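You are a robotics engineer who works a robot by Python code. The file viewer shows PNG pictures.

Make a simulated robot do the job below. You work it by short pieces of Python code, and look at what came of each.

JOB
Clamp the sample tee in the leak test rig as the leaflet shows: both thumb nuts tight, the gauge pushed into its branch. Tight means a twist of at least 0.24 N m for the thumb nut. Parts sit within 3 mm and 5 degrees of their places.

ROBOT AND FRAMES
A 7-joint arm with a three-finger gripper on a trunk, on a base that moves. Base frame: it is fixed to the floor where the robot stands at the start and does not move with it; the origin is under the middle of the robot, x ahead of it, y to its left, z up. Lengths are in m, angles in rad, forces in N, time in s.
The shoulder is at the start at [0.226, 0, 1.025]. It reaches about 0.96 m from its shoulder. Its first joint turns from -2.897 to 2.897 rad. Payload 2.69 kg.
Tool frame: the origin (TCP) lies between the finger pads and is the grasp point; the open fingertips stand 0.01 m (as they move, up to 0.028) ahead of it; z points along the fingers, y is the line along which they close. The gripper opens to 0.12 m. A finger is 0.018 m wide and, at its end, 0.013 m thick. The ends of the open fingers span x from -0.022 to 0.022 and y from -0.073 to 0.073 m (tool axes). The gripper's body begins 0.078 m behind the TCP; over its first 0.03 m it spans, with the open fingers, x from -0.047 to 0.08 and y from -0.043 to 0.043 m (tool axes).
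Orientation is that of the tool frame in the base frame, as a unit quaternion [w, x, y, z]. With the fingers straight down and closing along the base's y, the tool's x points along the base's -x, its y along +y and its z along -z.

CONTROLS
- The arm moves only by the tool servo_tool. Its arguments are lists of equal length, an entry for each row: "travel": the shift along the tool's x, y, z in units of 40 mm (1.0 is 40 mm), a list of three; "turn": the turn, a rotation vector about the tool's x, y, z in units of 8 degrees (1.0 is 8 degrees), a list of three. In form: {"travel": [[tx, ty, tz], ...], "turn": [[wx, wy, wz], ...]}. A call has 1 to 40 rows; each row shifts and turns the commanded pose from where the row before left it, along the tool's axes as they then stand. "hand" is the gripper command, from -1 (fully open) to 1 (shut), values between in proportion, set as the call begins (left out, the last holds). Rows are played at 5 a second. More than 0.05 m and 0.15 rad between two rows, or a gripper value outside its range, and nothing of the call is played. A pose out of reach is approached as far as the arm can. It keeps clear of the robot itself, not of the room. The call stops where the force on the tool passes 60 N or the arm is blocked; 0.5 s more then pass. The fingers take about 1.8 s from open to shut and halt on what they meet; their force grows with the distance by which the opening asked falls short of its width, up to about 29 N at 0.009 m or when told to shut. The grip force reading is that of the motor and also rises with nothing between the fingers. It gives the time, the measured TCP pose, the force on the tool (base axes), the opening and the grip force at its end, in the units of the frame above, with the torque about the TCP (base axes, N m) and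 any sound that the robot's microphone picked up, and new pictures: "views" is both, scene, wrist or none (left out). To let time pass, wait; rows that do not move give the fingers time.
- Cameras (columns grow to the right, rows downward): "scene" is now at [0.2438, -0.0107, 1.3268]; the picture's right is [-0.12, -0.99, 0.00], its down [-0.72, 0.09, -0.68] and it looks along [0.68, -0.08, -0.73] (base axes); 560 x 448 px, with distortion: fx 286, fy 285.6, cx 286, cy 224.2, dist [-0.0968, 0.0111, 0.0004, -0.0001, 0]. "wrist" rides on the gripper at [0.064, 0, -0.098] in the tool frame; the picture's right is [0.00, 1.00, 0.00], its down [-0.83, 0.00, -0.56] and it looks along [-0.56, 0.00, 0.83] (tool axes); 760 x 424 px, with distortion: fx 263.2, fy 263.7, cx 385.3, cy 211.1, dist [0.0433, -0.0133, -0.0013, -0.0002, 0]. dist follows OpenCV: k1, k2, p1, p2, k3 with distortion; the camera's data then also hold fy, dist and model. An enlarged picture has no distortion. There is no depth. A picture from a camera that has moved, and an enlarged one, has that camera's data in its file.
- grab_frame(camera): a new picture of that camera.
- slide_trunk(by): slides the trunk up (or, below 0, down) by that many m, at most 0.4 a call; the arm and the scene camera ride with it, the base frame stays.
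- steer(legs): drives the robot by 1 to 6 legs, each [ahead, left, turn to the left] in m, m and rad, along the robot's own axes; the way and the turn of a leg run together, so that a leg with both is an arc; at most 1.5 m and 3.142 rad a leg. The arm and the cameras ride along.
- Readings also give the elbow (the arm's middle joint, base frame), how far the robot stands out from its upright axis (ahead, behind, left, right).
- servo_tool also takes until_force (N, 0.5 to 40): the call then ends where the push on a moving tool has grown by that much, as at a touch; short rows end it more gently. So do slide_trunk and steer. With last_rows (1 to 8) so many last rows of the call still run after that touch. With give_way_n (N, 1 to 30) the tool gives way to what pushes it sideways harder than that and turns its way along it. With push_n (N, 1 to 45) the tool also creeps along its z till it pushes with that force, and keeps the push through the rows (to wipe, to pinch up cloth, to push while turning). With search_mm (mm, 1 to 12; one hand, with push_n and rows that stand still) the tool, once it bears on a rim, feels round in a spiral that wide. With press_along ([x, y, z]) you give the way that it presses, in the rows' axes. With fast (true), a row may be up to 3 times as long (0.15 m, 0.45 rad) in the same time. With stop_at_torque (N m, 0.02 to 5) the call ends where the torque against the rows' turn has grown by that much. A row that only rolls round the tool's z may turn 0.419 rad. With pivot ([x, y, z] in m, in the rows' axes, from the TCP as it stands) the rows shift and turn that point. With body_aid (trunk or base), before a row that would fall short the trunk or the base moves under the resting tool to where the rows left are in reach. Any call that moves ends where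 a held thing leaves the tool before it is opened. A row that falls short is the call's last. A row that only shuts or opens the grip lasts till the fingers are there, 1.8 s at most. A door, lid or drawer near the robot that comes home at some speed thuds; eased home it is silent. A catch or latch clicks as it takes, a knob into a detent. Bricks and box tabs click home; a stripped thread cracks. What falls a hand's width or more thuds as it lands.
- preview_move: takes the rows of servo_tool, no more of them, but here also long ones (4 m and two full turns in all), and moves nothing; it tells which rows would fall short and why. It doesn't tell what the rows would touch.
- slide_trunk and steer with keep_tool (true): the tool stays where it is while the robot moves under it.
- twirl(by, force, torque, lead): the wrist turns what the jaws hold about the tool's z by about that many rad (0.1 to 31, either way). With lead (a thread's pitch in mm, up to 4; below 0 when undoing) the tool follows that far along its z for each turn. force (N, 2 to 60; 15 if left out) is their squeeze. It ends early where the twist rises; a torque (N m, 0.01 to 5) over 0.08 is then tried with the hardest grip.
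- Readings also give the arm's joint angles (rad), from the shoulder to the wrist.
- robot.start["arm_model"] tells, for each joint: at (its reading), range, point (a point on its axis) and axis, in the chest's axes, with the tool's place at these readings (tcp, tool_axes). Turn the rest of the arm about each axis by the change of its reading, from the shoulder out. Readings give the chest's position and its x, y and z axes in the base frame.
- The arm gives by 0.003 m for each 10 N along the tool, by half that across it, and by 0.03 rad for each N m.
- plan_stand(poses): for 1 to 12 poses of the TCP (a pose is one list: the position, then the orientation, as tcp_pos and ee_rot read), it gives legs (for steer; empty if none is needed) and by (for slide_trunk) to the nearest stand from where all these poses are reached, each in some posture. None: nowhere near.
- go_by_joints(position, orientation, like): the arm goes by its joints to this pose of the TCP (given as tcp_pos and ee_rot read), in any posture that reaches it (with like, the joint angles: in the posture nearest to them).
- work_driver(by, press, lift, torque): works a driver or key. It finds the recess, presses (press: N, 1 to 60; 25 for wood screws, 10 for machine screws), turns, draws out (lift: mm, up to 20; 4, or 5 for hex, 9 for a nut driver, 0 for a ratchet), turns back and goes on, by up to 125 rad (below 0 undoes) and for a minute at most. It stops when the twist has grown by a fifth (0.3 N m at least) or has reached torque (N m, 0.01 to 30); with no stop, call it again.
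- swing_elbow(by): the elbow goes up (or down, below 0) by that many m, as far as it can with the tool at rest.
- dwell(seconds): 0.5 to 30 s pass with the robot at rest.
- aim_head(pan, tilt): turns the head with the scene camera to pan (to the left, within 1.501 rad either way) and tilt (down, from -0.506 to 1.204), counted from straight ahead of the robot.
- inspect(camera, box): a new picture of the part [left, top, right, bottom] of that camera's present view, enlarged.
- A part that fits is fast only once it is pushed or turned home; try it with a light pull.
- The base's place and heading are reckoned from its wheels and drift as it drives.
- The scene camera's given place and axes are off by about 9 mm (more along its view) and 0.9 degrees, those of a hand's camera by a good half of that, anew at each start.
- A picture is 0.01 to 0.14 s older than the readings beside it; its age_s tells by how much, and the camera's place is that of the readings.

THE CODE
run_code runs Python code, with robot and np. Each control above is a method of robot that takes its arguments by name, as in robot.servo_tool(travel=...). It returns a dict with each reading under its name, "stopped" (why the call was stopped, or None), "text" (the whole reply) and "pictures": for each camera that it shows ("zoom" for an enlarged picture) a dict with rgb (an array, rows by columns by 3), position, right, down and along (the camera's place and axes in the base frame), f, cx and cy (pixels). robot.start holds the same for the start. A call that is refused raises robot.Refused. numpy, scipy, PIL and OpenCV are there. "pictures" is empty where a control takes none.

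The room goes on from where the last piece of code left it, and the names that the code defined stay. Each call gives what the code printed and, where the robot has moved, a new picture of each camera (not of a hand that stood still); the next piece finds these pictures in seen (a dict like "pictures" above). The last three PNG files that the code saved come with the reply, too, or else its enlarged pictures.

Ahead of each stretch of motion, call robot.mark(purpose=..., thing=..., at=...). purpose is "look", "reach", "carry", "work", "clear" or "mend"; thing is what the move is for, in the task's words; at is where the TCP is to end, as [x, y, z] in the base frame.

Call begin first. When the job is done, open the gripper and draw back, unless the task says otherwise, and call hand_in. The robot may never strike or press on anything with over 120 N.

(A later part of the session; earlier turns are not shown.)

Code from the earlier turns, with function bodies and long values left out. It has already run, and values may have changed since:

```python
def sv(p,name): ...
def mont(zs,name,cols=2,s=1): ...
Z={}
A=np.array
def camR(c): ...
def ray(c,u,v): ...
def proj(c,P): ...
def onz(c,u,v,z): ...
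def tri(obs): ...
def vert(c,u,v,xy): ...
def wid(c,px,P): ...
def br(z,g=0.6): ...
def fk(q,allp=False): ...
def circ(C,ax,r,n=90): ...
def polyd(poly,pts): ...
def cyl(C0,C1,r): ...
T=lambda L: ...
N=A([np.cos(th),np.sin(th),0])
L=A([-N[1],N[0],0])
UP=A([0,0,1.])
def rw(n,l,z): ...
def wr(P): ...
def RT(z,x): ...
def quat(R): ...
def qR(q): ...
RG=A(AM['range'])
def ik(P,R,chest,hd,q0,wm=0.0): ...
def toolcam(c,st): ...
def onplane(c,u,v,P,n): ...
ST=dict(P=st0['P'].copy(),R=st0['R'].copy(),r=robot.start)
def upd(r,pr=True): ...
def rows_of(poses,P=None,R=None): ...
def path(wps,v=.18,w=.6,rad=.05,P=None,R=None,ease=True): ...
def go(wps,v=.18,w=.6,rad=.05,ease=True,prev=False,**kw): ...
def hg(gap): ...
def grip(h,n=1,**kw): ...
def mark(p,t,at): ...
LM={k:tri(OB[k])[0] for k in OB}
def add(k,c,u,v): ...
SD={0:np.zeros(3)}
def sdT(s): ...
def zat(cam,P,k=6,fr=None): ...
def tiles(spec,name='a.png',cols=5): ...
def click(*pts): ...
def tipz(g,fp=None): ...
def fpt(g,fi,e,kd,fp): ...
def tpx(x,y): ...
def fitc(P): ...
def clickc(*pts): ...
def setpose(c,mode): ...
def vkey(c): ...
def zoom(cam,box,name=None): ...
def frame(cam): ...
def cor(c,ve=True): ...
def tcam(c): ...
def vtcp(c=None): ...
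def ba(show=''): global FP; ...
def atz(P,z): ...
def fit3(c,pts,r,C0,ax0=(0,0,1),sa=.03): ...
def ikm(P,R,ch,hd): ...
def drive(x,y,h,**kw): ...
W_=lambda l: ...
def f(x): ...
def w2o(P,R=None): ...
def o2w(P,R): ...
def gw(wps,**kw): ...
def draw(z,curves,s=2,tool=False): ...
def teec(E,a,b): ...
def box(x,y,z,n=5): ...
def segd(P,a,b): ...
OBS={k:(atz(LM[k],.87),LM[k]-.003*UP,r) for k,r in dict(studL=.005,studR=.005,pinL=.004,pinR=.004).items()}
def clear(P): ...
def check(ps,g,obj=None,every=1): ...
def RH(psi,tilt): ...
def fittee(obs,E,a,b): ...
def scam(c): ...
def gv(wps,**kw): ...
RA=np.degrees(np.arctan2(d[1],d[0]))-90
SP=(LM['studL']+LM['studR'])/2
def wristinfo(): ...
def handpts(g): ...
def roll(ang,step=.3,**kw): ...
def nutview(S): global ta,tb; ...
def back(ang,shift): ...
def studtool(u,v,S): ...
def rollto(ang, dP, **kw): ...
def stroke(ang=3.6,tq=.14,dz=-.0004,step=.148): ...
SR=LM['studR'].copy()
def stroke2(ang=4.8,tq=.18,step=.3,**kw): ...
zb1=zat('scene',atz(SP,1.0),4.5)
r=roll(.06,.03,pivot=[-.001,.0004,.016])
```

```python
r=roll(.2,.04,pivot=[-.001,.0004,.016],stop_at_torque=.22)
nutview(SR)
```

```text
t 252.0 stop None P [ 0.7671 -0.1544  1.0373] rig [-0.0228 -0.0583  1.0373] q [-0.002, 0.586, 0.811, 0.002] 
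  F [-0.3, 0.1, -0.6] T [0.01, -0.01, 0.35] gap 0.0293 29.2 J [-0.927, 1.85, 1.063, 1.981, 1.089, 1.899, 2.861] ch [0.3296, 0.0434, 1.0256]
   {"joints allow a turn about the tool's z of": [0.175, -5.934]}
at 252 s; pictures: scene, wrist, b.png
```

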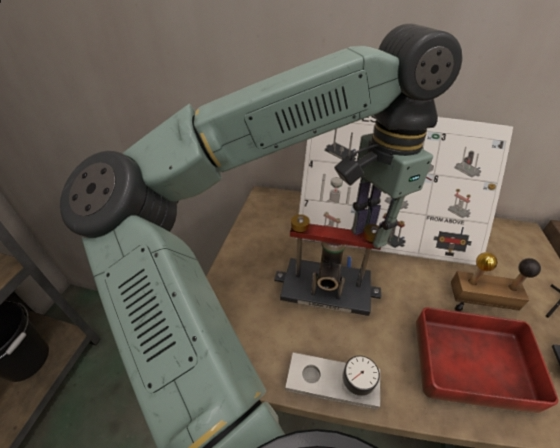

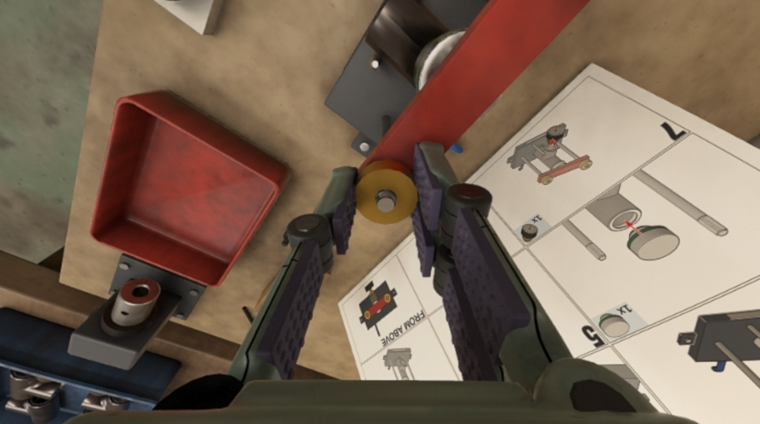

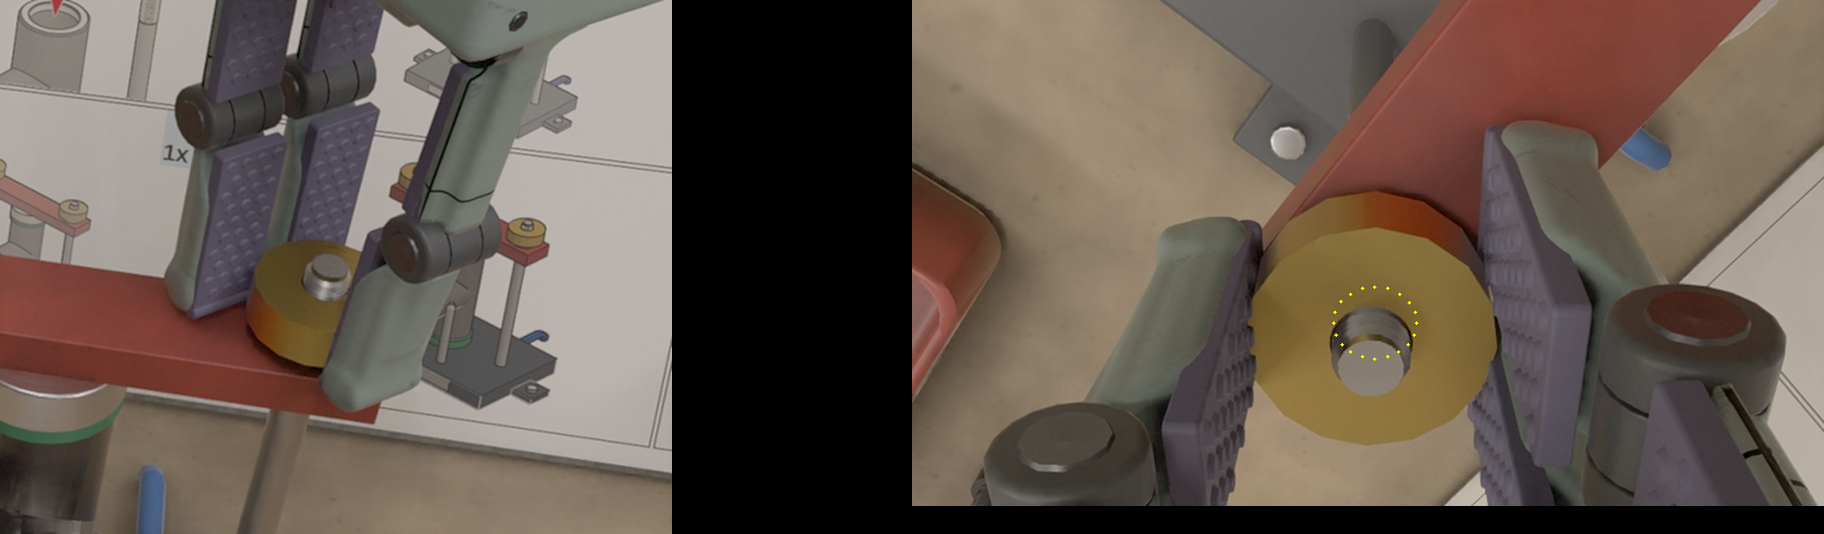

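```python
mark('clear','second thumb nut',atz(ST['P'],1.07))
grip(hg(.043))
p0,R0_=o2w(ST['P'],ST['R']);ps0=np.degrees(np.arctan2(-R0_[1,0],-R0_[0,0]));SL=LM['studL'].copy();Rs_=RH(195,0)
wp=[(atz(p0,1.074),RH(ps0+45,0)),(atz(SP,1.076),RH(65,0)),(atz(SL,1.074),RH(170,0)),(atz(SL,1.058),Rs_)]
mark('reach','first thumb nut',w2o(atz(SL,1.038)))
gw(wp,rad=.018,w=.745)
nutview(SL)
```

```text
t 252.7 stop None P [ 0.7671 -0.1543  1.0373] rig [-0.0229 -0.0582  1.0373] q [-0.001, 0.59, 0.808, 0.003] 
  F [0.1, 0.3, 0.4] T [0.0, -0.03, 0.01] gap 0.0423 0.0 J [-0.925, 1.848, 1.063, 1.981, 1.089, 1.901, 2.869] ch [0.3296, 0.0435, 1.0256]
   {'mean force': [-0.09, -0.23, -0.08], "joints allow a turn about the tool's z of": [0.175, -5.934]}
t 259.8 stop None P [ 0.8076 -0.0415  1.0584] rig [-0.0211  0.0616  1.0584] q [0.0, 0.992, 0.128, -0.003] 
  F [-0.3, -0.3, 0.6] T [0.07, 0.0, 0.03] gap 0.0423 0.0 J [-1.306, 2.026, 1.133, 1.922, 0.974, 1.78, -1.367] ch [0.3302, 0.0443, 1.0271]
   {"joints allow a turn about the tool's z of": [4.363, 0.0]}
at 260 s; pictures: scene, wrist, b.png
```

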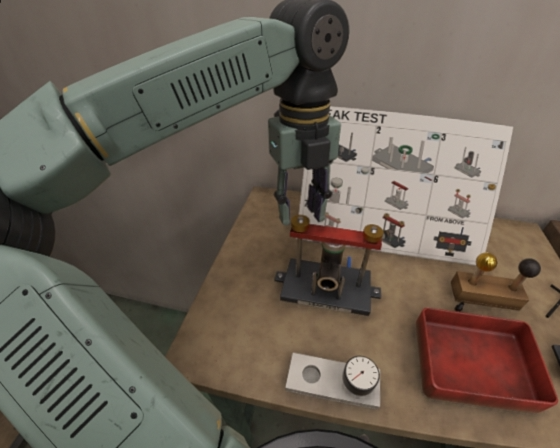

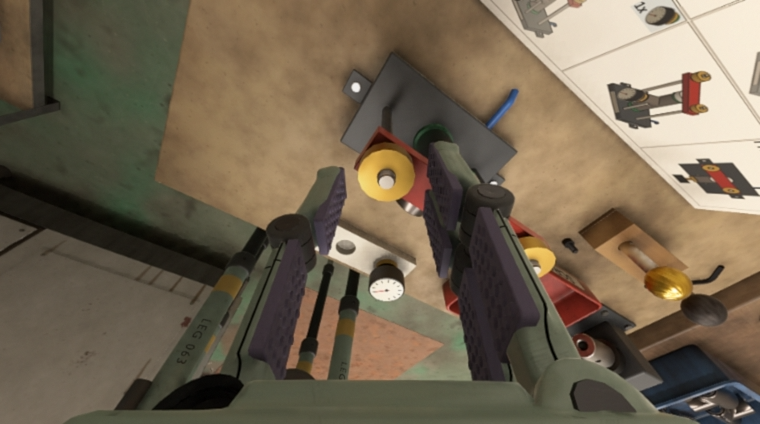

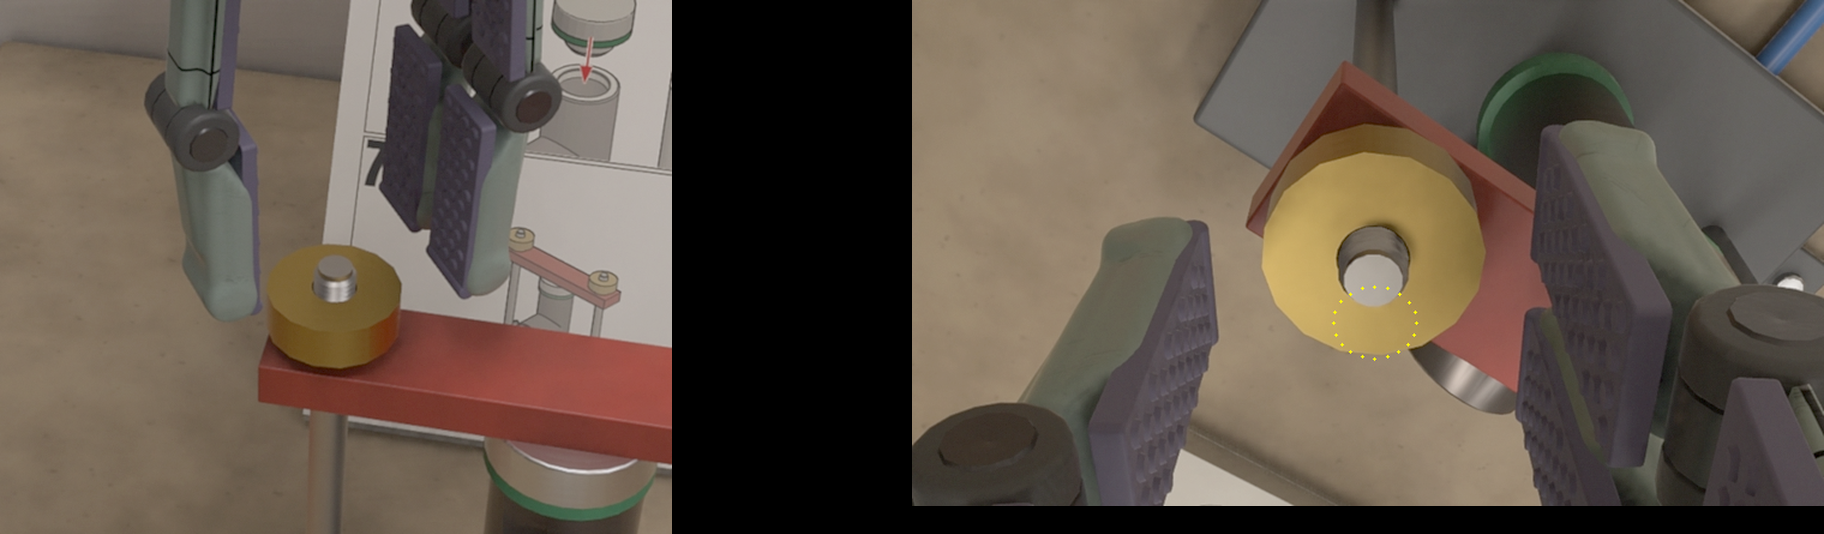

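```python
s_=studtool(1373,280,SL);print(s_)
p,R=vtcp();TT=p+R@s_-Rs_@A([0,.0005,0])
gv([(atz(TT,1.0385),Rs_)],v=.05)
mark('work','first thumb nut',ST['P'])
grip(1,1)
r=roll(.15,.05,pivot=[0,.0005,.016],stop_at_torque=.45)
nutview(SL)
```

```text
[-0.0004  0.0003  0.0297]
t 261.0 stop None P [ 0.8063 -0.0422  1.0379] rig [-0.0221  0.0605  1.0379] q [0.0, 0.992, 0.126, 0.0] 
  F [-0.6, -0.3, 0.9] T [0.03, 0.01, 0.03] gap 0.0423 0.0 J [-1.312, 2.005, 1.155, 1.967, 1.004, 1.745, -1.375] ch [0.3302, 0.0443, 1.0271]
   {"joints allow a turn about the tool's z of": [4.538, 0.0]}
t 261.9 stop None P [ 0.8064 -0.0424  1.0378] rig [-0.0219  0.0603  1.0378] q [0.0, 0.991, 0.132, 0.0] 
  F [0.5, -0.8, -0.7] T [-0.02, -0.03, 0.1] gap 0.0304 28.8 J [-1.314, 2.007, 1.157, 1.969, 1.004, 1.742, -1.386] ch [0.3302, 0.0442, 1.0271]
   {'mean force': [-0.18, -0.51, -0.16], "joints allow a turn about the tool's z of": [4.538, 0.0]}
t 262.8 stop stopped in row 2: the torque grew by the amount asked; the commanded pose is now the measured one P [ 0.8078 -0.0416  1.0361] rig [-0.0209  0.0616  1.0361] q [0.003, 0.992, 0.123, 0.0] 
  F [-2.2, 0.1, -0.5] T [-0.11, 0.02, -0.02] gap 0.0298 28.5 J [-1.314, 2.002, 1.155, 1.969, 1.004, 1.744, -1.368] ch [0.3301, 0.0443, 1.0271]
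   {"joints allow a turn about the tool's z of": [4.363, -0.175], 'stopped in row 2': 'the torque grew by the amount asked; the commanded pose is now the measured one'}
at 263 s; pictures: scene, wrist, b.png
```

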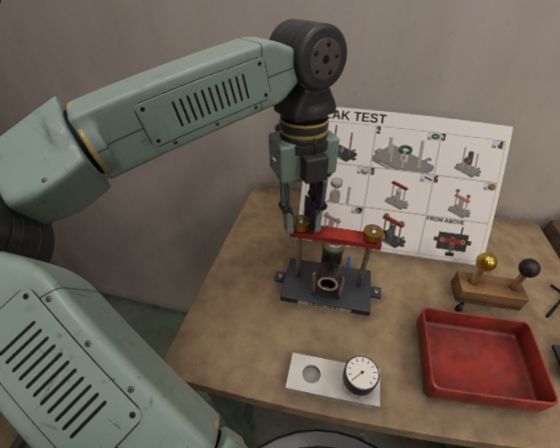

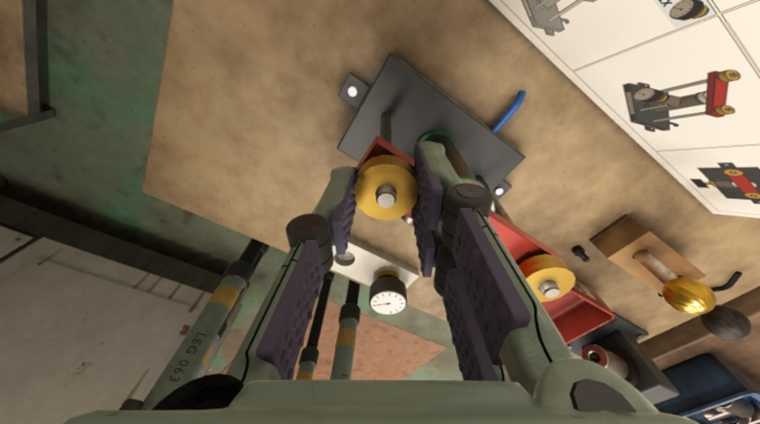

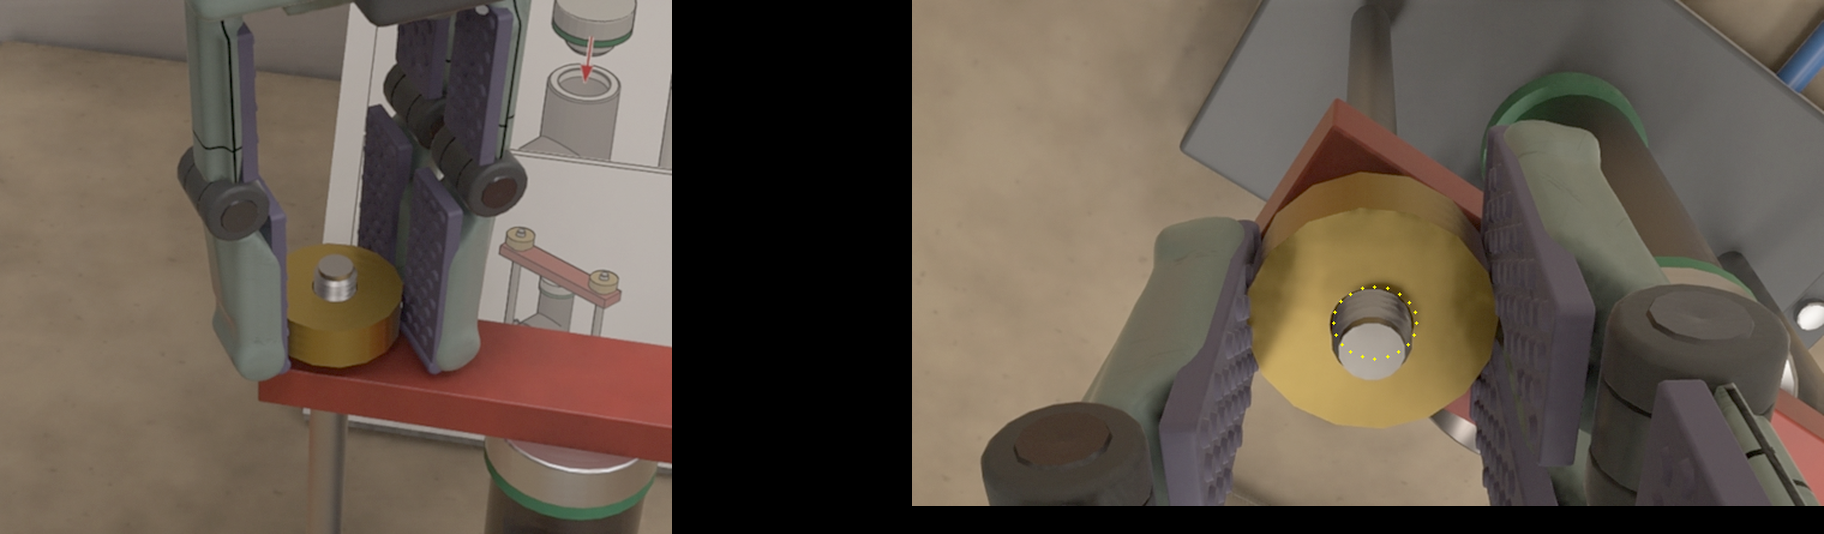

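```python
G=LM['gauge'].copy();BRc=LM['branch'].copy();Nr=A([np.cos(np.radians(RA)),np.sin(np.radians(RA)),0])
Rg=RH(RA+180,0);Ri=RT(Nr,UP)
seq=[(atz(G,1.0),Rg),(atz(G,.926),Rg),(atz(G,.99),Rg),(rw(-.19,-.03,.99),RH(RA+180,-50)),(BRc-.1*Nr+.02*UP,Ri),(BRc-.08*Nr,Ri),(BRc-.05*Nr,Ri)]
for S in[(-.72,-.01),(-.78,-.01),(-.72,-.12)]:
    hd=-.321;ch=rw(S[0],S[1],1.025)-.1*A([np.cos(hd),np.sin(hd),0]);print(S);q=A(ST['r']['joint angles'])
    for P,R in seq:
        q,e,el=ik(P,R,ch,hd,q,.05);print(q.round(2),round(e,4),wr(el).round(2))
zg=zat('scene',G,6);zg2=zat('wrist',G,6);zb1=zat('scene',BRc,6);mont([br(zg),br(zg2),draw(zb1,[circ(BRc,Nr,.0139,30)],1)],'a.png',3,1)
```

```text
(-0.72, -0.01)
[-0.74  1.92  1.36  1.58  1.21  1.76 -0.9 ] 0.0 [-0.45  0.19  1.15]
[-0.76  1.83  1.45  1.68  1.3   1.66 -0.94] 0.0 [-0.45  0.21  1.12]
[-0.74  1.91  1.37  1.6   1.23  1.75 -0.91] 0.0 [-0.45  0.2   1.15]
[-1.09  1.7   1.27  2.27  2.1   1.39 -1.23] 0.0 [-0.53  0.29  1.08]
[ 1.24  1.19 -1.7   2.41  2.86  1.18  1.36] 0.0026 [-0.58 -0.31  0.89]
[ 1.21  1.2  -1.73  2.34  2.84  1.15  1.41] 0.0001 [-0.57 -0.31  0.89]
[ 1.16  1.22 -1.69  2.25  2.85  1.11  1.43] 0.0001 [-0.55 -0.3   0.9 ]
(-0.78, -0.01)
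[-0.6   1.92  1.45  1.32  1.25  1.77 -0.76] 0.0 [-0.48  0.15  1.15]
[-0.63  1.83  1.51  1.43  1.32  1.66 -0.8 ] 0.0 [-0.48  0.17  1.12]
[-0.61  1.91  1.45  1.34  1.26  1.76 -0.77] 0.0 [-0.48  0.16  1.15]
[-1.    1.7   1.33  2.08  2.12  1.32 -1.15] 0.0 [-0.56  0.27  1.08]
[ 1.13  1.17 -1.63  2.23  2.86  1.09  1.36] 0.0059 [-0.61 -0.29  0.88]
[ 1.1   1.22 -1.66  2.15  2.86  1.06  1.43] 0.0008 [-0.59 -0.29  0.9 ]
[ 1.05  1.21 -1.62  2.05  2.86  1.01  1.44] 0.002 [-0.58 -0.28  0.9 ]
(-0.72, -0.12)
[-0.95  1.92  1.36  1.58  1.22  1.76 -0.69] 0.0 [-0.5   0.14  1.15]
[-0.97  1.82  1.45  1.68  1.3   1.66 -0.72] 0.0 [-0.5   0.15  1.12]
[-0.96  1.9   1.37  1.6   1.23  1.75 -0.7 ] 0.0 [-0.5   0.14  1.15]
[-1.34  1.58  1.23  2.23  2.03  1.28 -0.93] 0.0 [-0.61  0.22  1.04]
[-1.38  0.37  1.12  2.35  2.77  0.88 -0.1 ] 0.0001 [-0.66  0.01  0.69]
[-1.15  0.26  0.87  2.27  2.74  0.85  0.06] 0.0001 [-0.65 -0.03  0.68]
[-0.89  0.28  0.63  2.19  2.76  0.84  0.09] 0.0001 [-0.62 -0.03  0.69]
at 263 s; pictures: none, as the robot has not moved
```

```python
def scan(S,th_,dz=0):
    hd=-.321;ch=rw(S[0],S[1],1.025+dz)-.1*A([np.cos(hd),np.sin(hd),0]);q=A(ST['r']['joint angles'])
    Rg=RH(RA+180,th_);Ri=RH(RA+180,th_-90)
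    ps=[(atz(G,.926),Rg)]+path([(atz(G,.975),Rg),(BRc-.1*Nr+.02*UP,Ri),(BRc-.08*Nr,Ri),(BRc-.05*Nr,Ri)],P=atz(G,.926),R=Rg,rad=.02,w=.7)
    Q=[];E=0
    for P,R in ps:
        q,e,el=ik(P,R,ch,hd,q,.0);Q.append(q);E=max(E,e)
    Q=A(Q);print(S,th_,dz,'err',round(E,4),'marg',np.minimum(Q-RG[:,0],RG[:,1]-Q).min(0).round(2),'step',abs(np.diff(Q,axis=0)).max().round(2),'end',q.round(2),wr(el).round(2))
for S in[(-.74,-.01),(-.76,-.15),(-.72,-.25)]:
    for th_,dz in[(0,-.1),(12,0),(20,0),(12,-.08)]:scan(S,th_,dz)
```

```text
(-0.74, -0.01) 0 -0.1 err 0.0251 marg [1.66 0.15 1.14 0.19 0.   0.14 1.54] step 0.59 end [-0.86  0.74  0.87  2.21  2.86  1.09 -0.42] [-0.55  0.17  0.67]
(-0.74, -0.01) 12 0 err 0.0183 marg [1.66 0.3  0.99 0.21 0.   0.11 1.58] step 0.25 end [-1.14  1.37  1.53  2.19  2.86  1.08 -1.23] [-0.56  0.3   0.95]
(-0.74, -0.01) 20 0 err 0.0 marg [1.68 0.3  0.98 0.25 0.07 0.   1.62] step 0.23 end [-1.11  1.53  1.59  2.18  2.79  1.09 -1.37] [-0.55  0.3   1.01]
(-0.74, -0.01) 12 -0.08 err 0.0 marg [1.67 0.18 1.08 0.23 0.06 0.   1.59] step 0.24 end [-1.12  1.59  1.48  2.2   2.8   1.1  -1.4 ] [-0.56  0.3   0.96]
(-0.76, -0.15) 0 -0.1 err 0.0 marg [1.43 0.18 1.19 0.35 0.   0.11 2.05] step 0.21 end [-1.32  1.14  1.28  2.06  2.86  0.74 -0.88] [-0.65  0.16  0.78]
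(-0.76, -0.15) 12 0 err 0.0 marg [1.4  0.32 1.06 0.37 0.06 0.07 2.09] step 0.2 end [-1.37  1.19  1.45  2.04  2.8   0.76 -0.91] [-0.66  0.17  0.89]
(-0.76, -0.15) 20 0 err 0.0 marg [1.42 0.24 0.93 0.4  0.25 0.   2.  ] step 0.22 end [-1.35  1.41  1.51  2.02  2.61  0.79 -0.99] [-0.65  0.19  0.97]
(-0.76, -0.15) 12 -0.08 err 0.0 marg [1.41 0.14 1.03 0.39 0.23 0.   1.99] step 0.23 end [-1.35  1.43  1.39  2.04  2.63  0.79 -1.  ] [-0.65  0.19  0.9 ]
(-0.72, -0.25) 0 -0.1 err 0.0 marg [1.23 0.2  1.23 0.4  0.36 0.1  2.45] step 0.15 end [-1.52  1.08  1.21  2.02  2.5   0.59 -0.51] [-0.67  0.07  0.77]
(-0.72, -0.25) 12 0 err 0.0 marg [1.18 0.32 1.07 0.42 0.4  0.06 2.47] step 0.14 end [-1.57  1.09  1.37  2.    2.46  0.64 -0.49] [-0.69  0.07  0.87]
(-0.72, -0.25) 20 0 err 0.0 marg [1.19 0.25 0.95 0.45 0.53 0.   2.4 ] step 0.17 end [-1.56  1.31  1.43  1.98  2.33  0.68 -0.6 ] [-0.68  0.1   0.94]
(-0.72, -0.25) 12 -0.08 err 0.0 marg [1.2  0.15 1.05 0.44 0.52 0.   2.39] step 0.17 end [-1.55  1.32  1.31  2.01  2.34  0.67 -0.61] [-0.68  0.1   0.86]
at 263 s; pictures: none, as the robot has not moved
```

```python
mark('clear','first thumb nut',atz(ST['P'],1.075))
grip(hg(.046))
p0,R0_=o2w(ST['P'],ST['R']);gw([(atz(p0,1.078),RH(RA+195,0))],v=.12,hand=hg(.068))
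mark('reach','gauge',w2o(atz(G,.926)))
if ST['P'][2]>1.07:
    hd=-.25;b_=rw(-.72,-.25,0)-.226*A([np.cos(hd),np.sin(hd),0])
    drive(b_[0],b_[1],hd);STAND=3;SD[3]=SD[2].copy()
    tiles({'scene':'studL studR scrL scrR gauge holdFL branch','wrist':'gauge:130 holdFR:130 holdFL:130 scrR:130 branch:150'},cols=6)
    zg2=zat('wrist',G-.02*UP,4.5);mont([br(zg2)],'b.png',1,2)
```

```text
t 263.5 stop None P [ 0.8086 -0.043   1.0371] rig [-0.0197  0.0605  1.0371] q [0.003, 0.992, 0.123, 0.0] 
  F [-0.1, 0.4, 0.0] T [-0.03, 0.02, -0.01] gap 0.046 0.0 J [-1.312, 2.002, 1.157, 1.965, 1.004, 1.744, -1.367] ch [0.3302, 0.0443, 1.0271]
   {'mean force': [-1.06, -0.05, -0.91], "joints allow a turn about the tool's z of": [4.363, -0.175]}
t 264.9 stop None P [ 0.8065 -0.0416  1.0769] rig [-0.0221  0.0611  1.0769] q [-0.004, 0.999, -0.038, 0.002] 
  F [0.3, -0.3, -0.4] T [-0.01, 0.0, 0.0] gap 0.068 0.1 J [-1.267, 1.998, 1.072, 1.885, 0.993, 1.864, -1.065] ch [0.3302, 0.0442, 1.0271]
   {"joints allow a turn about the tool's z of": [4.014, -0.175]}
t 267.5 stop None P [ 0.4326 -0.1361  1.0769] rig [-0.3452 -0.1494  1.0769] q [-0.002, 1.0, -0.004, 0.002] 
  F [1.0, 0.8, -0.1] T [0.03, 0.04, 0.03] gap 0.068 0.0 J [-1.265, 1.998, 1.072, 1.883, 0.991, 1.866, -1.065] ch [-0.0495, -0.0828, 1.0259]
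[-0.1695, -0.0534, -0.255]
Traceback (most recent call last):
  File "code79", line 9, in <module>
    zg2=zat('wrist',G-.02*UP,4.5);mont([br(zg2)],'b.png',1,2)
                                        ~~^^^^^
  File "code7", line 3, in br
    def br(z,g=0.6): return (255*(z['rgb']/255.)**g).astype(np.uint8)
                                  ~^^^^^^^
TypeError: 'NoneType' object is not subscriptable
at 268 s; pictures: scene, wrist, a.png
```

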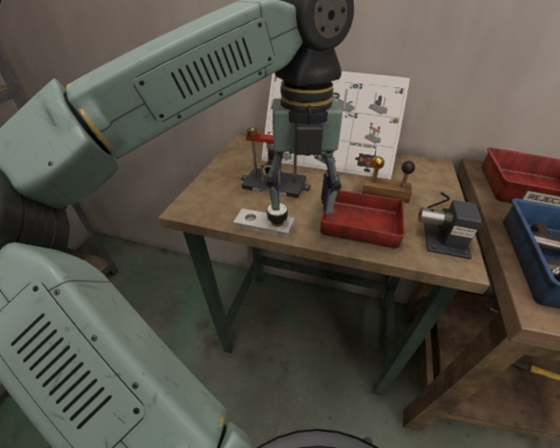

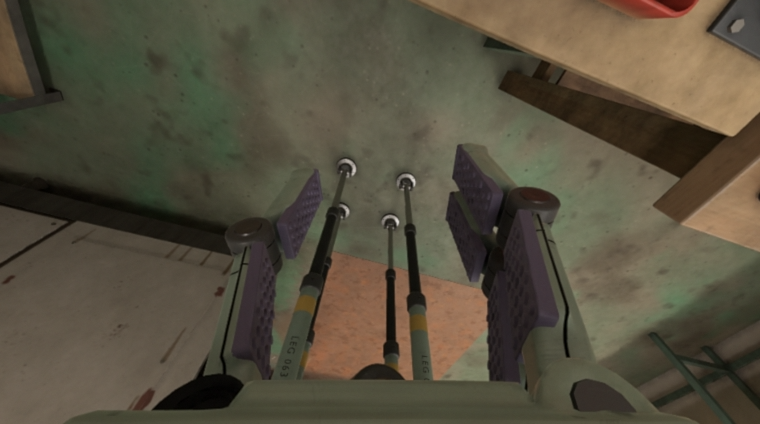

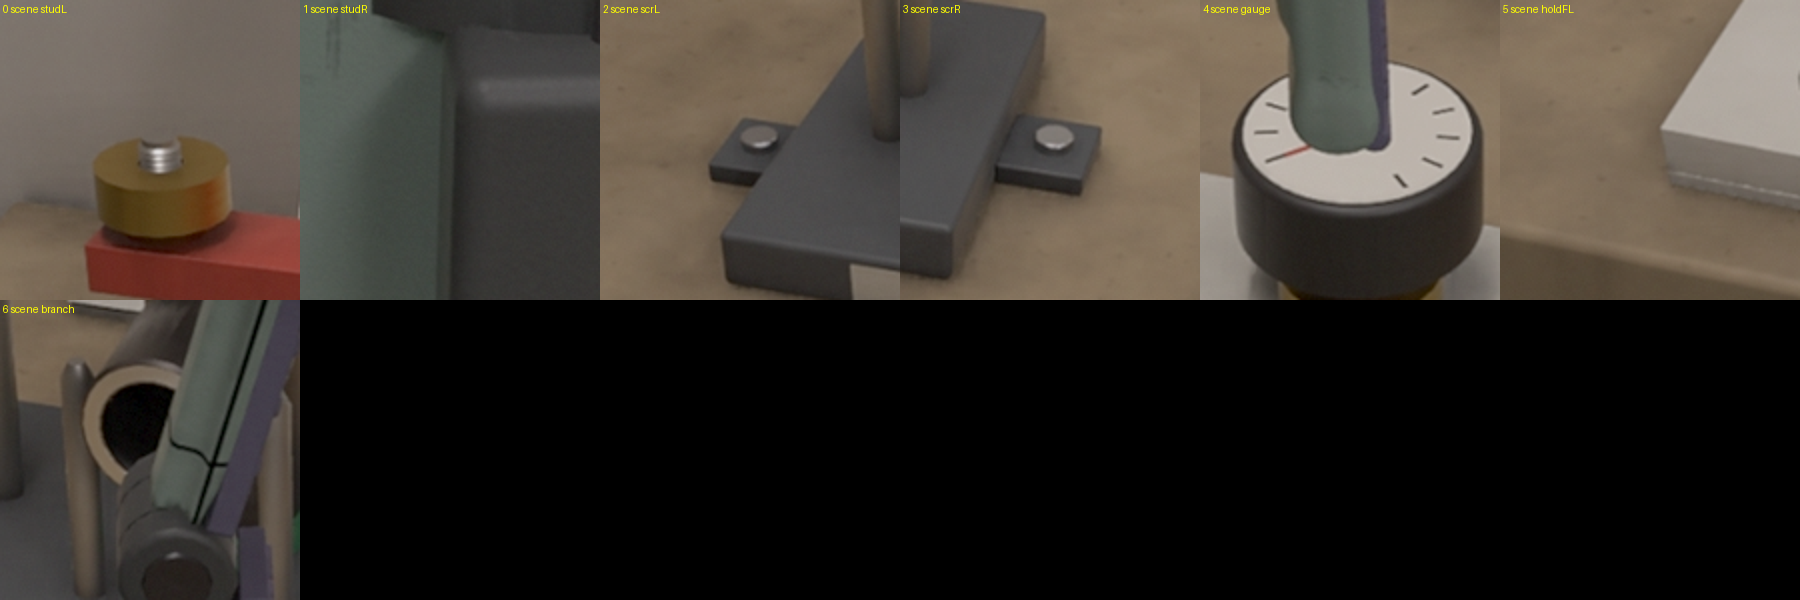

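```python
click((160,138),(759,135),(1054,135),(1661,128));t=tpx(77,363);add('pinL',*t[1:]);ba('gauge');G=LM['gauge'].copy()
# dial's roll and the gauge's shape, from the first pictures
c=cor(Z['hold']);tk=[onz(c,u-560,v-445,G[2]-.0005) for u,v in[(976.5,570),(1006,657),(915,640)]];print('ticks',[np.degrees(np.arctan2(*wr(t)[1::-1]-wr(G)[1::-1])) for t in tk],wid(c,177,G))
e=onz(c,958-560,692-445,G[2]-.002);print(wr(e),vert(c,958-560,736-445,e))
TH=8;Rg=RH(RA+180,TH);Ri=RH(RA+180,TH-90)
Pg=atz(G,.903)-Rg@A([0,0,.0235])
gw([(Pg+.09*UP-.01*N,Rg),(Pg+.035*UP,Rg)])
tiles({'wrist':'gauge:130 holdBR:130 holdBL:130 holdFL:130 pinR:130','scene':'branch studR pinR'},cols=6)
zg2=zat('wrist',G-.02*UP,3);mont([draw(zg2,[circ(G-.001*UP,UP,.025,40),circ(atz(G,.895),UP,.025,40)],1)],'b.png',1,1.5)
```

```text
cost 52.6 cal [[0.4, -1.7, -1.2, 1.0, -4.2, -1.8], [-3.6, 3.8, 2.9, -1.6, -1.7, -1.1]] 
sd [[-0.0, -2.0, 0.3], [-0.3, 1.1, 1.7], [-7.3, 3.0, 3.2]] ve max [0.5 1.1 1.  1.5 0.7 1.3]
gauge [-0.2075 -0.0627  0.9174] [0.3 0.3 0.6] [0.2 0.2 0.1 0.  0.4 0.  0.2 0.2 0.2 0.1 0.2 0.1 0.1 0.2 0.1]
ticks [np.float64(0.19438444006816522), np.float64(-134.7054520225988), np.float64(131.9028935297181)] 0.049677512180331125
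[-0.2338 -0.0642  0.9154] [ 0.5653 -0.0927  0.8962]
t 269.6 stop None P [ 0.6008 -0.1027  0.9617] rig [-0.1969 -0.0633  0.9617] q [-0.01, 0.984, -0.164, -0.071] 
  F [0.2, -0.3, -0.1] T [0.05, -0.03, -0.01] gap 0.068 0.0 J [-0.942, 1.85, 1.47, 1.33, 1.267, 1.866, -0.36] ch [-0.0496, -0.0832, 1.0275]
   {"joints allow a turn about the tool's z of": [3.316, -2.793]}
at 270 s; pictures: scene, wrist, a.png, b.png
```

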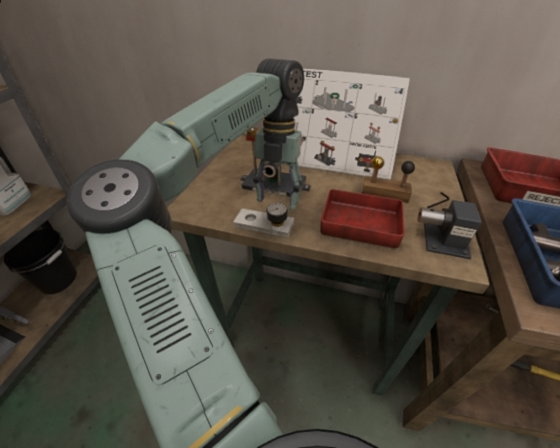

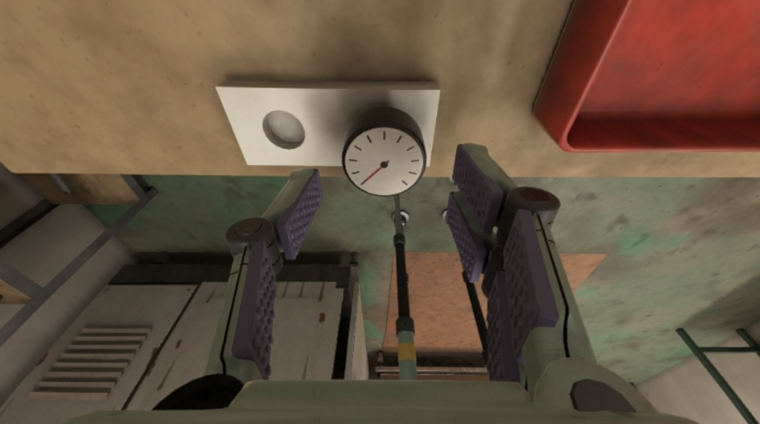

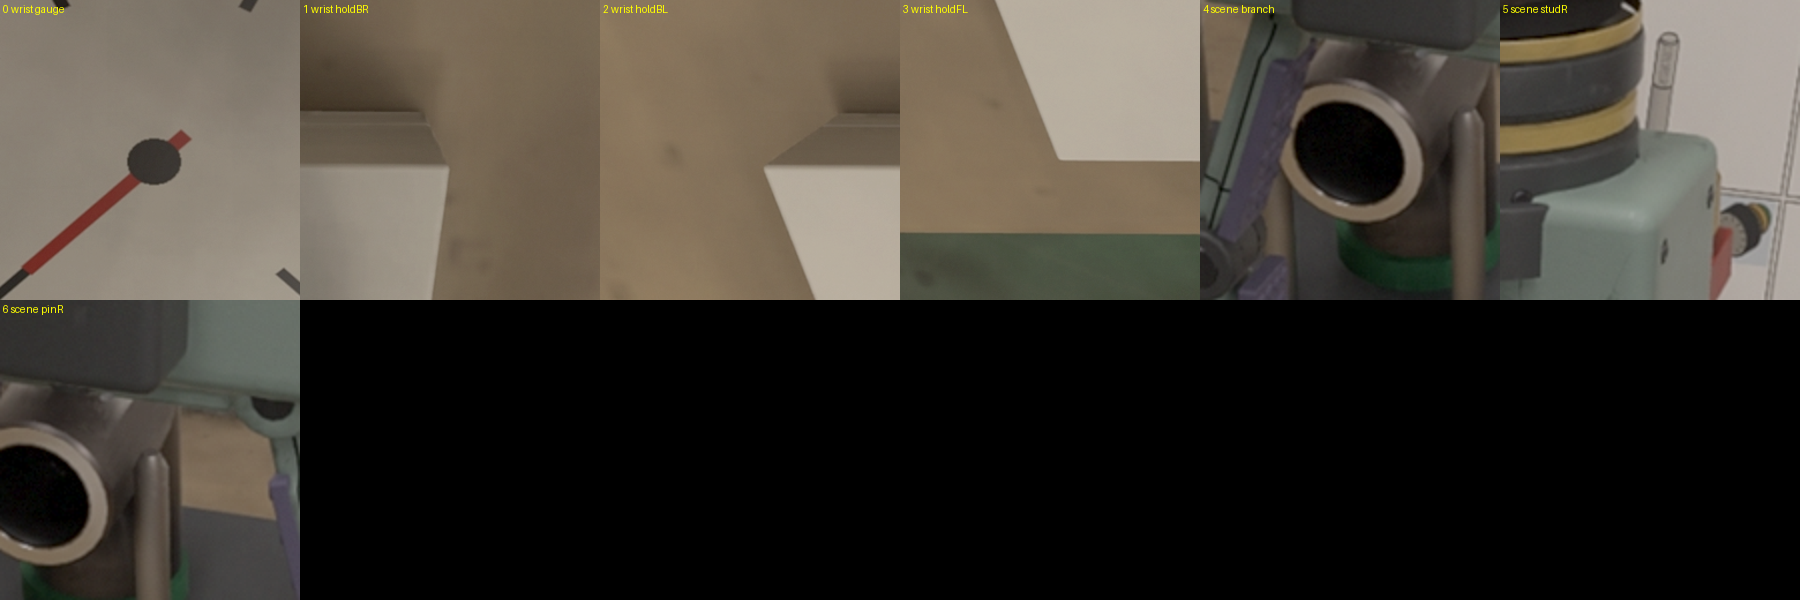

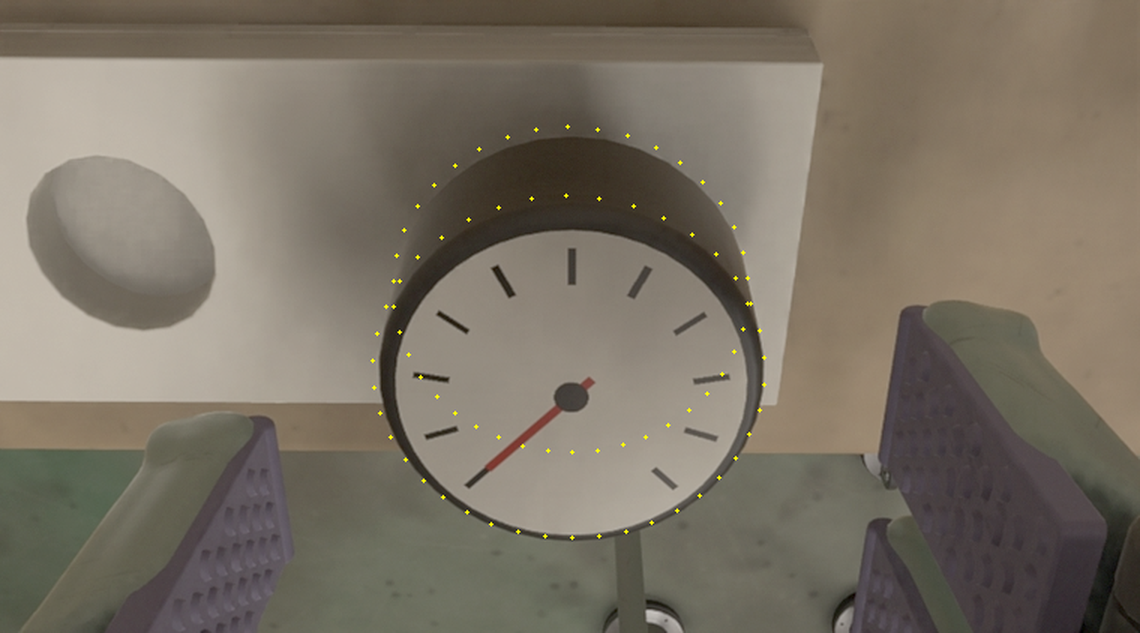

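```python
click((154,161),(450,167),(763,167),(1058,161),(1349,151),(151,453));ba('gauge branch');G=LM['gauge'].copy()
Pg=atz(G,.8977)-Rg@A([0,.0003,.027])
gv([(Pg+.02*UP,Rg),(Pg,Rg)],v=.06,rad=.005)
grip(1,2)
ga=Rg.T@-UP;gu=Rg.T@Nr;Gt=Rg.T@(G-Pg)
def gc(Gt,ga):return [circ(Gt+ga*.001,ga,.0225,40),circ(Gt+ga*.021,ga,.025,40),circ(Gt+ga*.043,ga,.017,30),A([Gt])]
tb=zoom('wrist',(270,110,500,260));mont([draw(tb,gc(Gt,ga),2,True)],'b.png',1)
BRc=LM['branch'].copy();Ph=BRc-Ri@(Gt+ga*.043)
wp=[(atz(Pg,.975),Rg),(Ph-.055*Nr+.03*UP-.01*L,RH(RA+180,TH-80)),(Ph-.045*Nr,Ri),(Ph-.032*Nr,Ri)]
gP=np.vstack(gc(Gt,ga)+[circ(Gt+ga*.057,ga,.013,12)]);OBS['br']=(BRc+.019*Nr,BRc+.05*Nr,.022)
check(path([w2o(*w) for w in wp],rad=.025,w=.5,v=.12),.05,gP,3);gw(wp,rad=.025,w=.5,v=.12,prev=True)
```

```text
cost 53.6 cal [[0.4, -1.6, -1.3, 1.2, -4.2, -1.8], [-3.6, 3.8, 2.9, -1.8, -1.7, -1.0]] 
sd [[-0.0, -2.0, 0.4], [-0.4, 1.1, 1.8], [-6.2, 2.8, 2.6]] ve max [0.5 1.1 1.  1.6 0.7 1.4]
gauge [-0.2075 -0.0627  0.9175] [0.3 0.3 0.6] [0.2 0.2 0.1 0.  0.4 0.  0.2 0.2 0.2 0.1 0.2 0.1 0.1 0.1 0.1 0.1]
branch [-0.0726  0.002   0.9308] [0.5 0.5 0.7] [0.1 0.1 0.1 0.3]
t 271.0 stop None P [ 0.6009 -0.102   0.9242] rig [-0.197  -0.0626  0.9242] q [-0.012, 0.983, -0.169, -0.066] 
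  F [-0.4, 0.3, -0.7] T [0.04, 0.0, 0.01] gap 0.068 0.0 J [-0.963, 1.85, 1.559, 1.384, 1.251, 1.761, -0.354] ch [-0.0511, -0.0839, 1.0252]
   {"joints allow a turn about the tool's z of": [3.316, -2.793]}
t 272.2 stop None P [ 0.6009 -0.1019  0.9242] rig [-0.1971 -0.0625  0.9242] q [-0.012, 0.983, -0.169, -0.065] 
  F [1.7, -0.5, -0.2] T [0.01, -0.01, 0.0] gap 0.0492 27.8 J [-0.963, 1.85, 1.559, 1.384, 1.251, 1.761, -0.354] ch [-0.0511, -0.0839, 1.0252]
   {'mean force': [-0.3, 0.2, 0.13], "joints allow a turn about the tool's z of": [3.316, -2.793]}
0 [-0.204 -0.062  0.934] [-0.96  1.89  1.58  1.37  1.21  1.75 -0.34] 0.0 ('bench', 44) ('bench', 10)
3 [-0.2   -0.054  0.97 ] [-1.03  1.9   1.47  1.42  1.26  1.72 -0.35] 0.0 ('bench', 82) ('bench', 44)
6 [-0.196 -0.045  0.971] [-1.21  1.83  1.36  1.67  1.4   1.49 -0.43] 0.0 ('bench', 79) ('bench', 46)
9 [-0.19  -0.034  0.97 ] [-1.37  1.74  1.32  1.88  1.6   1.24 -0.49] 0.0 ('bench', 75) ('bench', 50)
12 [-0.185 -0.023  0.967] [-1.5   1.59  1.33  2.04  1.87  1.01 -0.56] 0.0 ('bench', 72) ('br', 54)
15 [-0.18  -0.013  0.963] [-1.59  1.38  1.37  2.14  2.22  0.8  -0.62] 0.0 ('bench', 72) ('br', 44)
18 [-0.164  0.002  0.935] [-1.63  1.09  1.45  2.1   2.53  0.55 -0.56] 0.0 ('bench', 39) ('br', 26)
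19 [-0.155  0.002  0.935] [-1.61  1.09  1.44  2.08  2.54  0.55 -0.56] 0.0 ('bench', 39) ('br', 17)
20 rows: every row is in reach
at 272 s; pictures: scene, wrist, b.png
```

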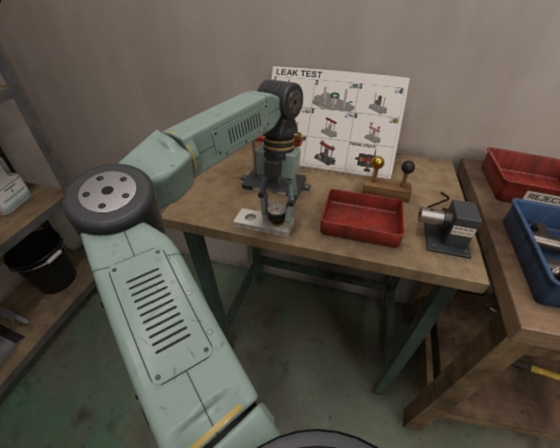

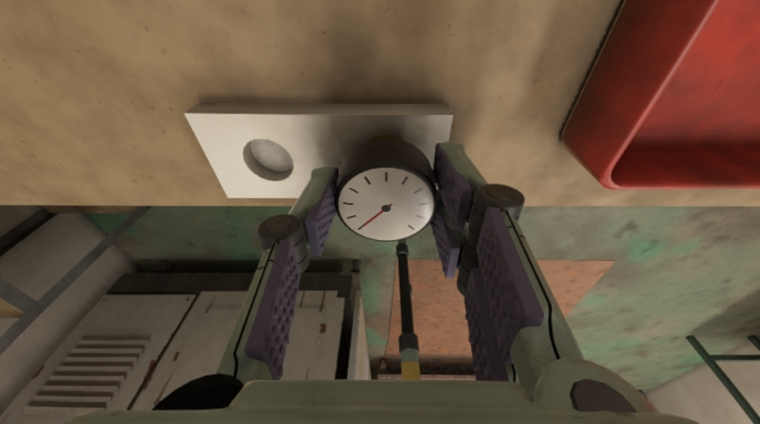

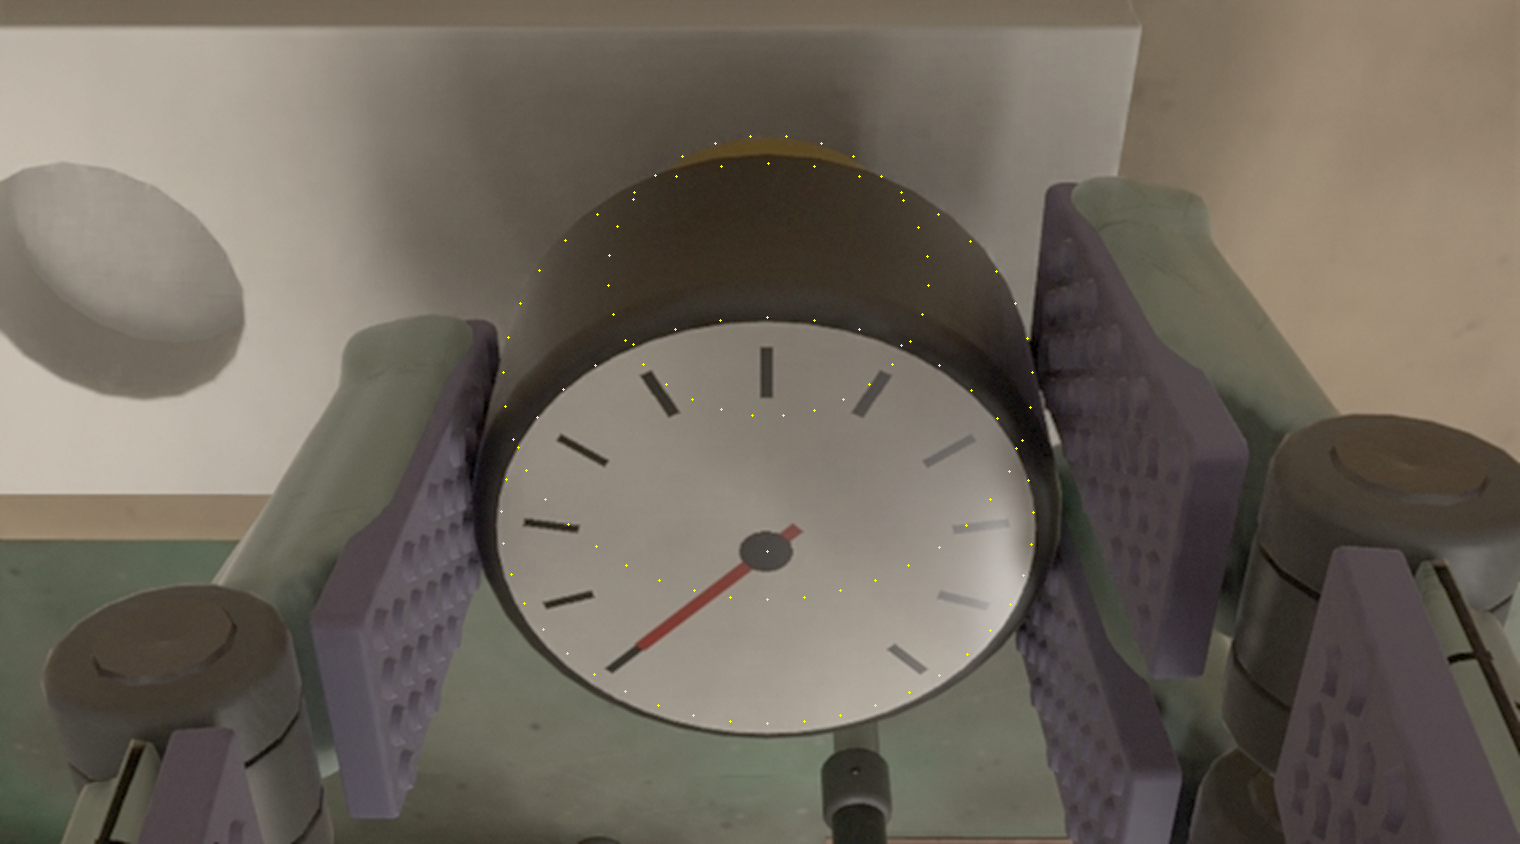

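```python
tg0=tb
mark('carry','gauge',w2o(Ph))
gw(wp,rad=.025,w=.5,v=.12)
tb=zoom('wrist',(270,110,500,260));tb2=zoom('wrist',(290,60,480,170));mont([draw(tb,gc(Gt,ga),2,True),draw(tb2,[circ(BRc,Nr,.0139,40)],2)],'b.png',1)
tiles({'wrist':'pinL:100 pinR:100 scrL:100 scrR:100 leafBL leafBR','scene':'studL studR scrR'},cols=6)
ta=zat('scene',BRc-.03*N,6);mont([br(ta)],'c.png',1,2)
```

```text
t 276.6 stop None P [ 0.67   -0.0562  0.935 ] rig [-0.1465  0.0031  0.935 ] q [0.108, 0.747, -0.128, 0.644] 
  F [-0.2, 0.1, -1.9] T [-0.02, 0.04, 0.01] gap 0.0492 28.1 J [-1.611, 1.148, 1.471, 2.075, 2.562, 0.532, -0.63] ch [-0.0509, -0.0839, 1.0252]
   {"joints allow a turn about the tool's z of": [4.014, -3.316]}
at 277 s; pictures: scene, wrist, b.png, a.png, c.png
```

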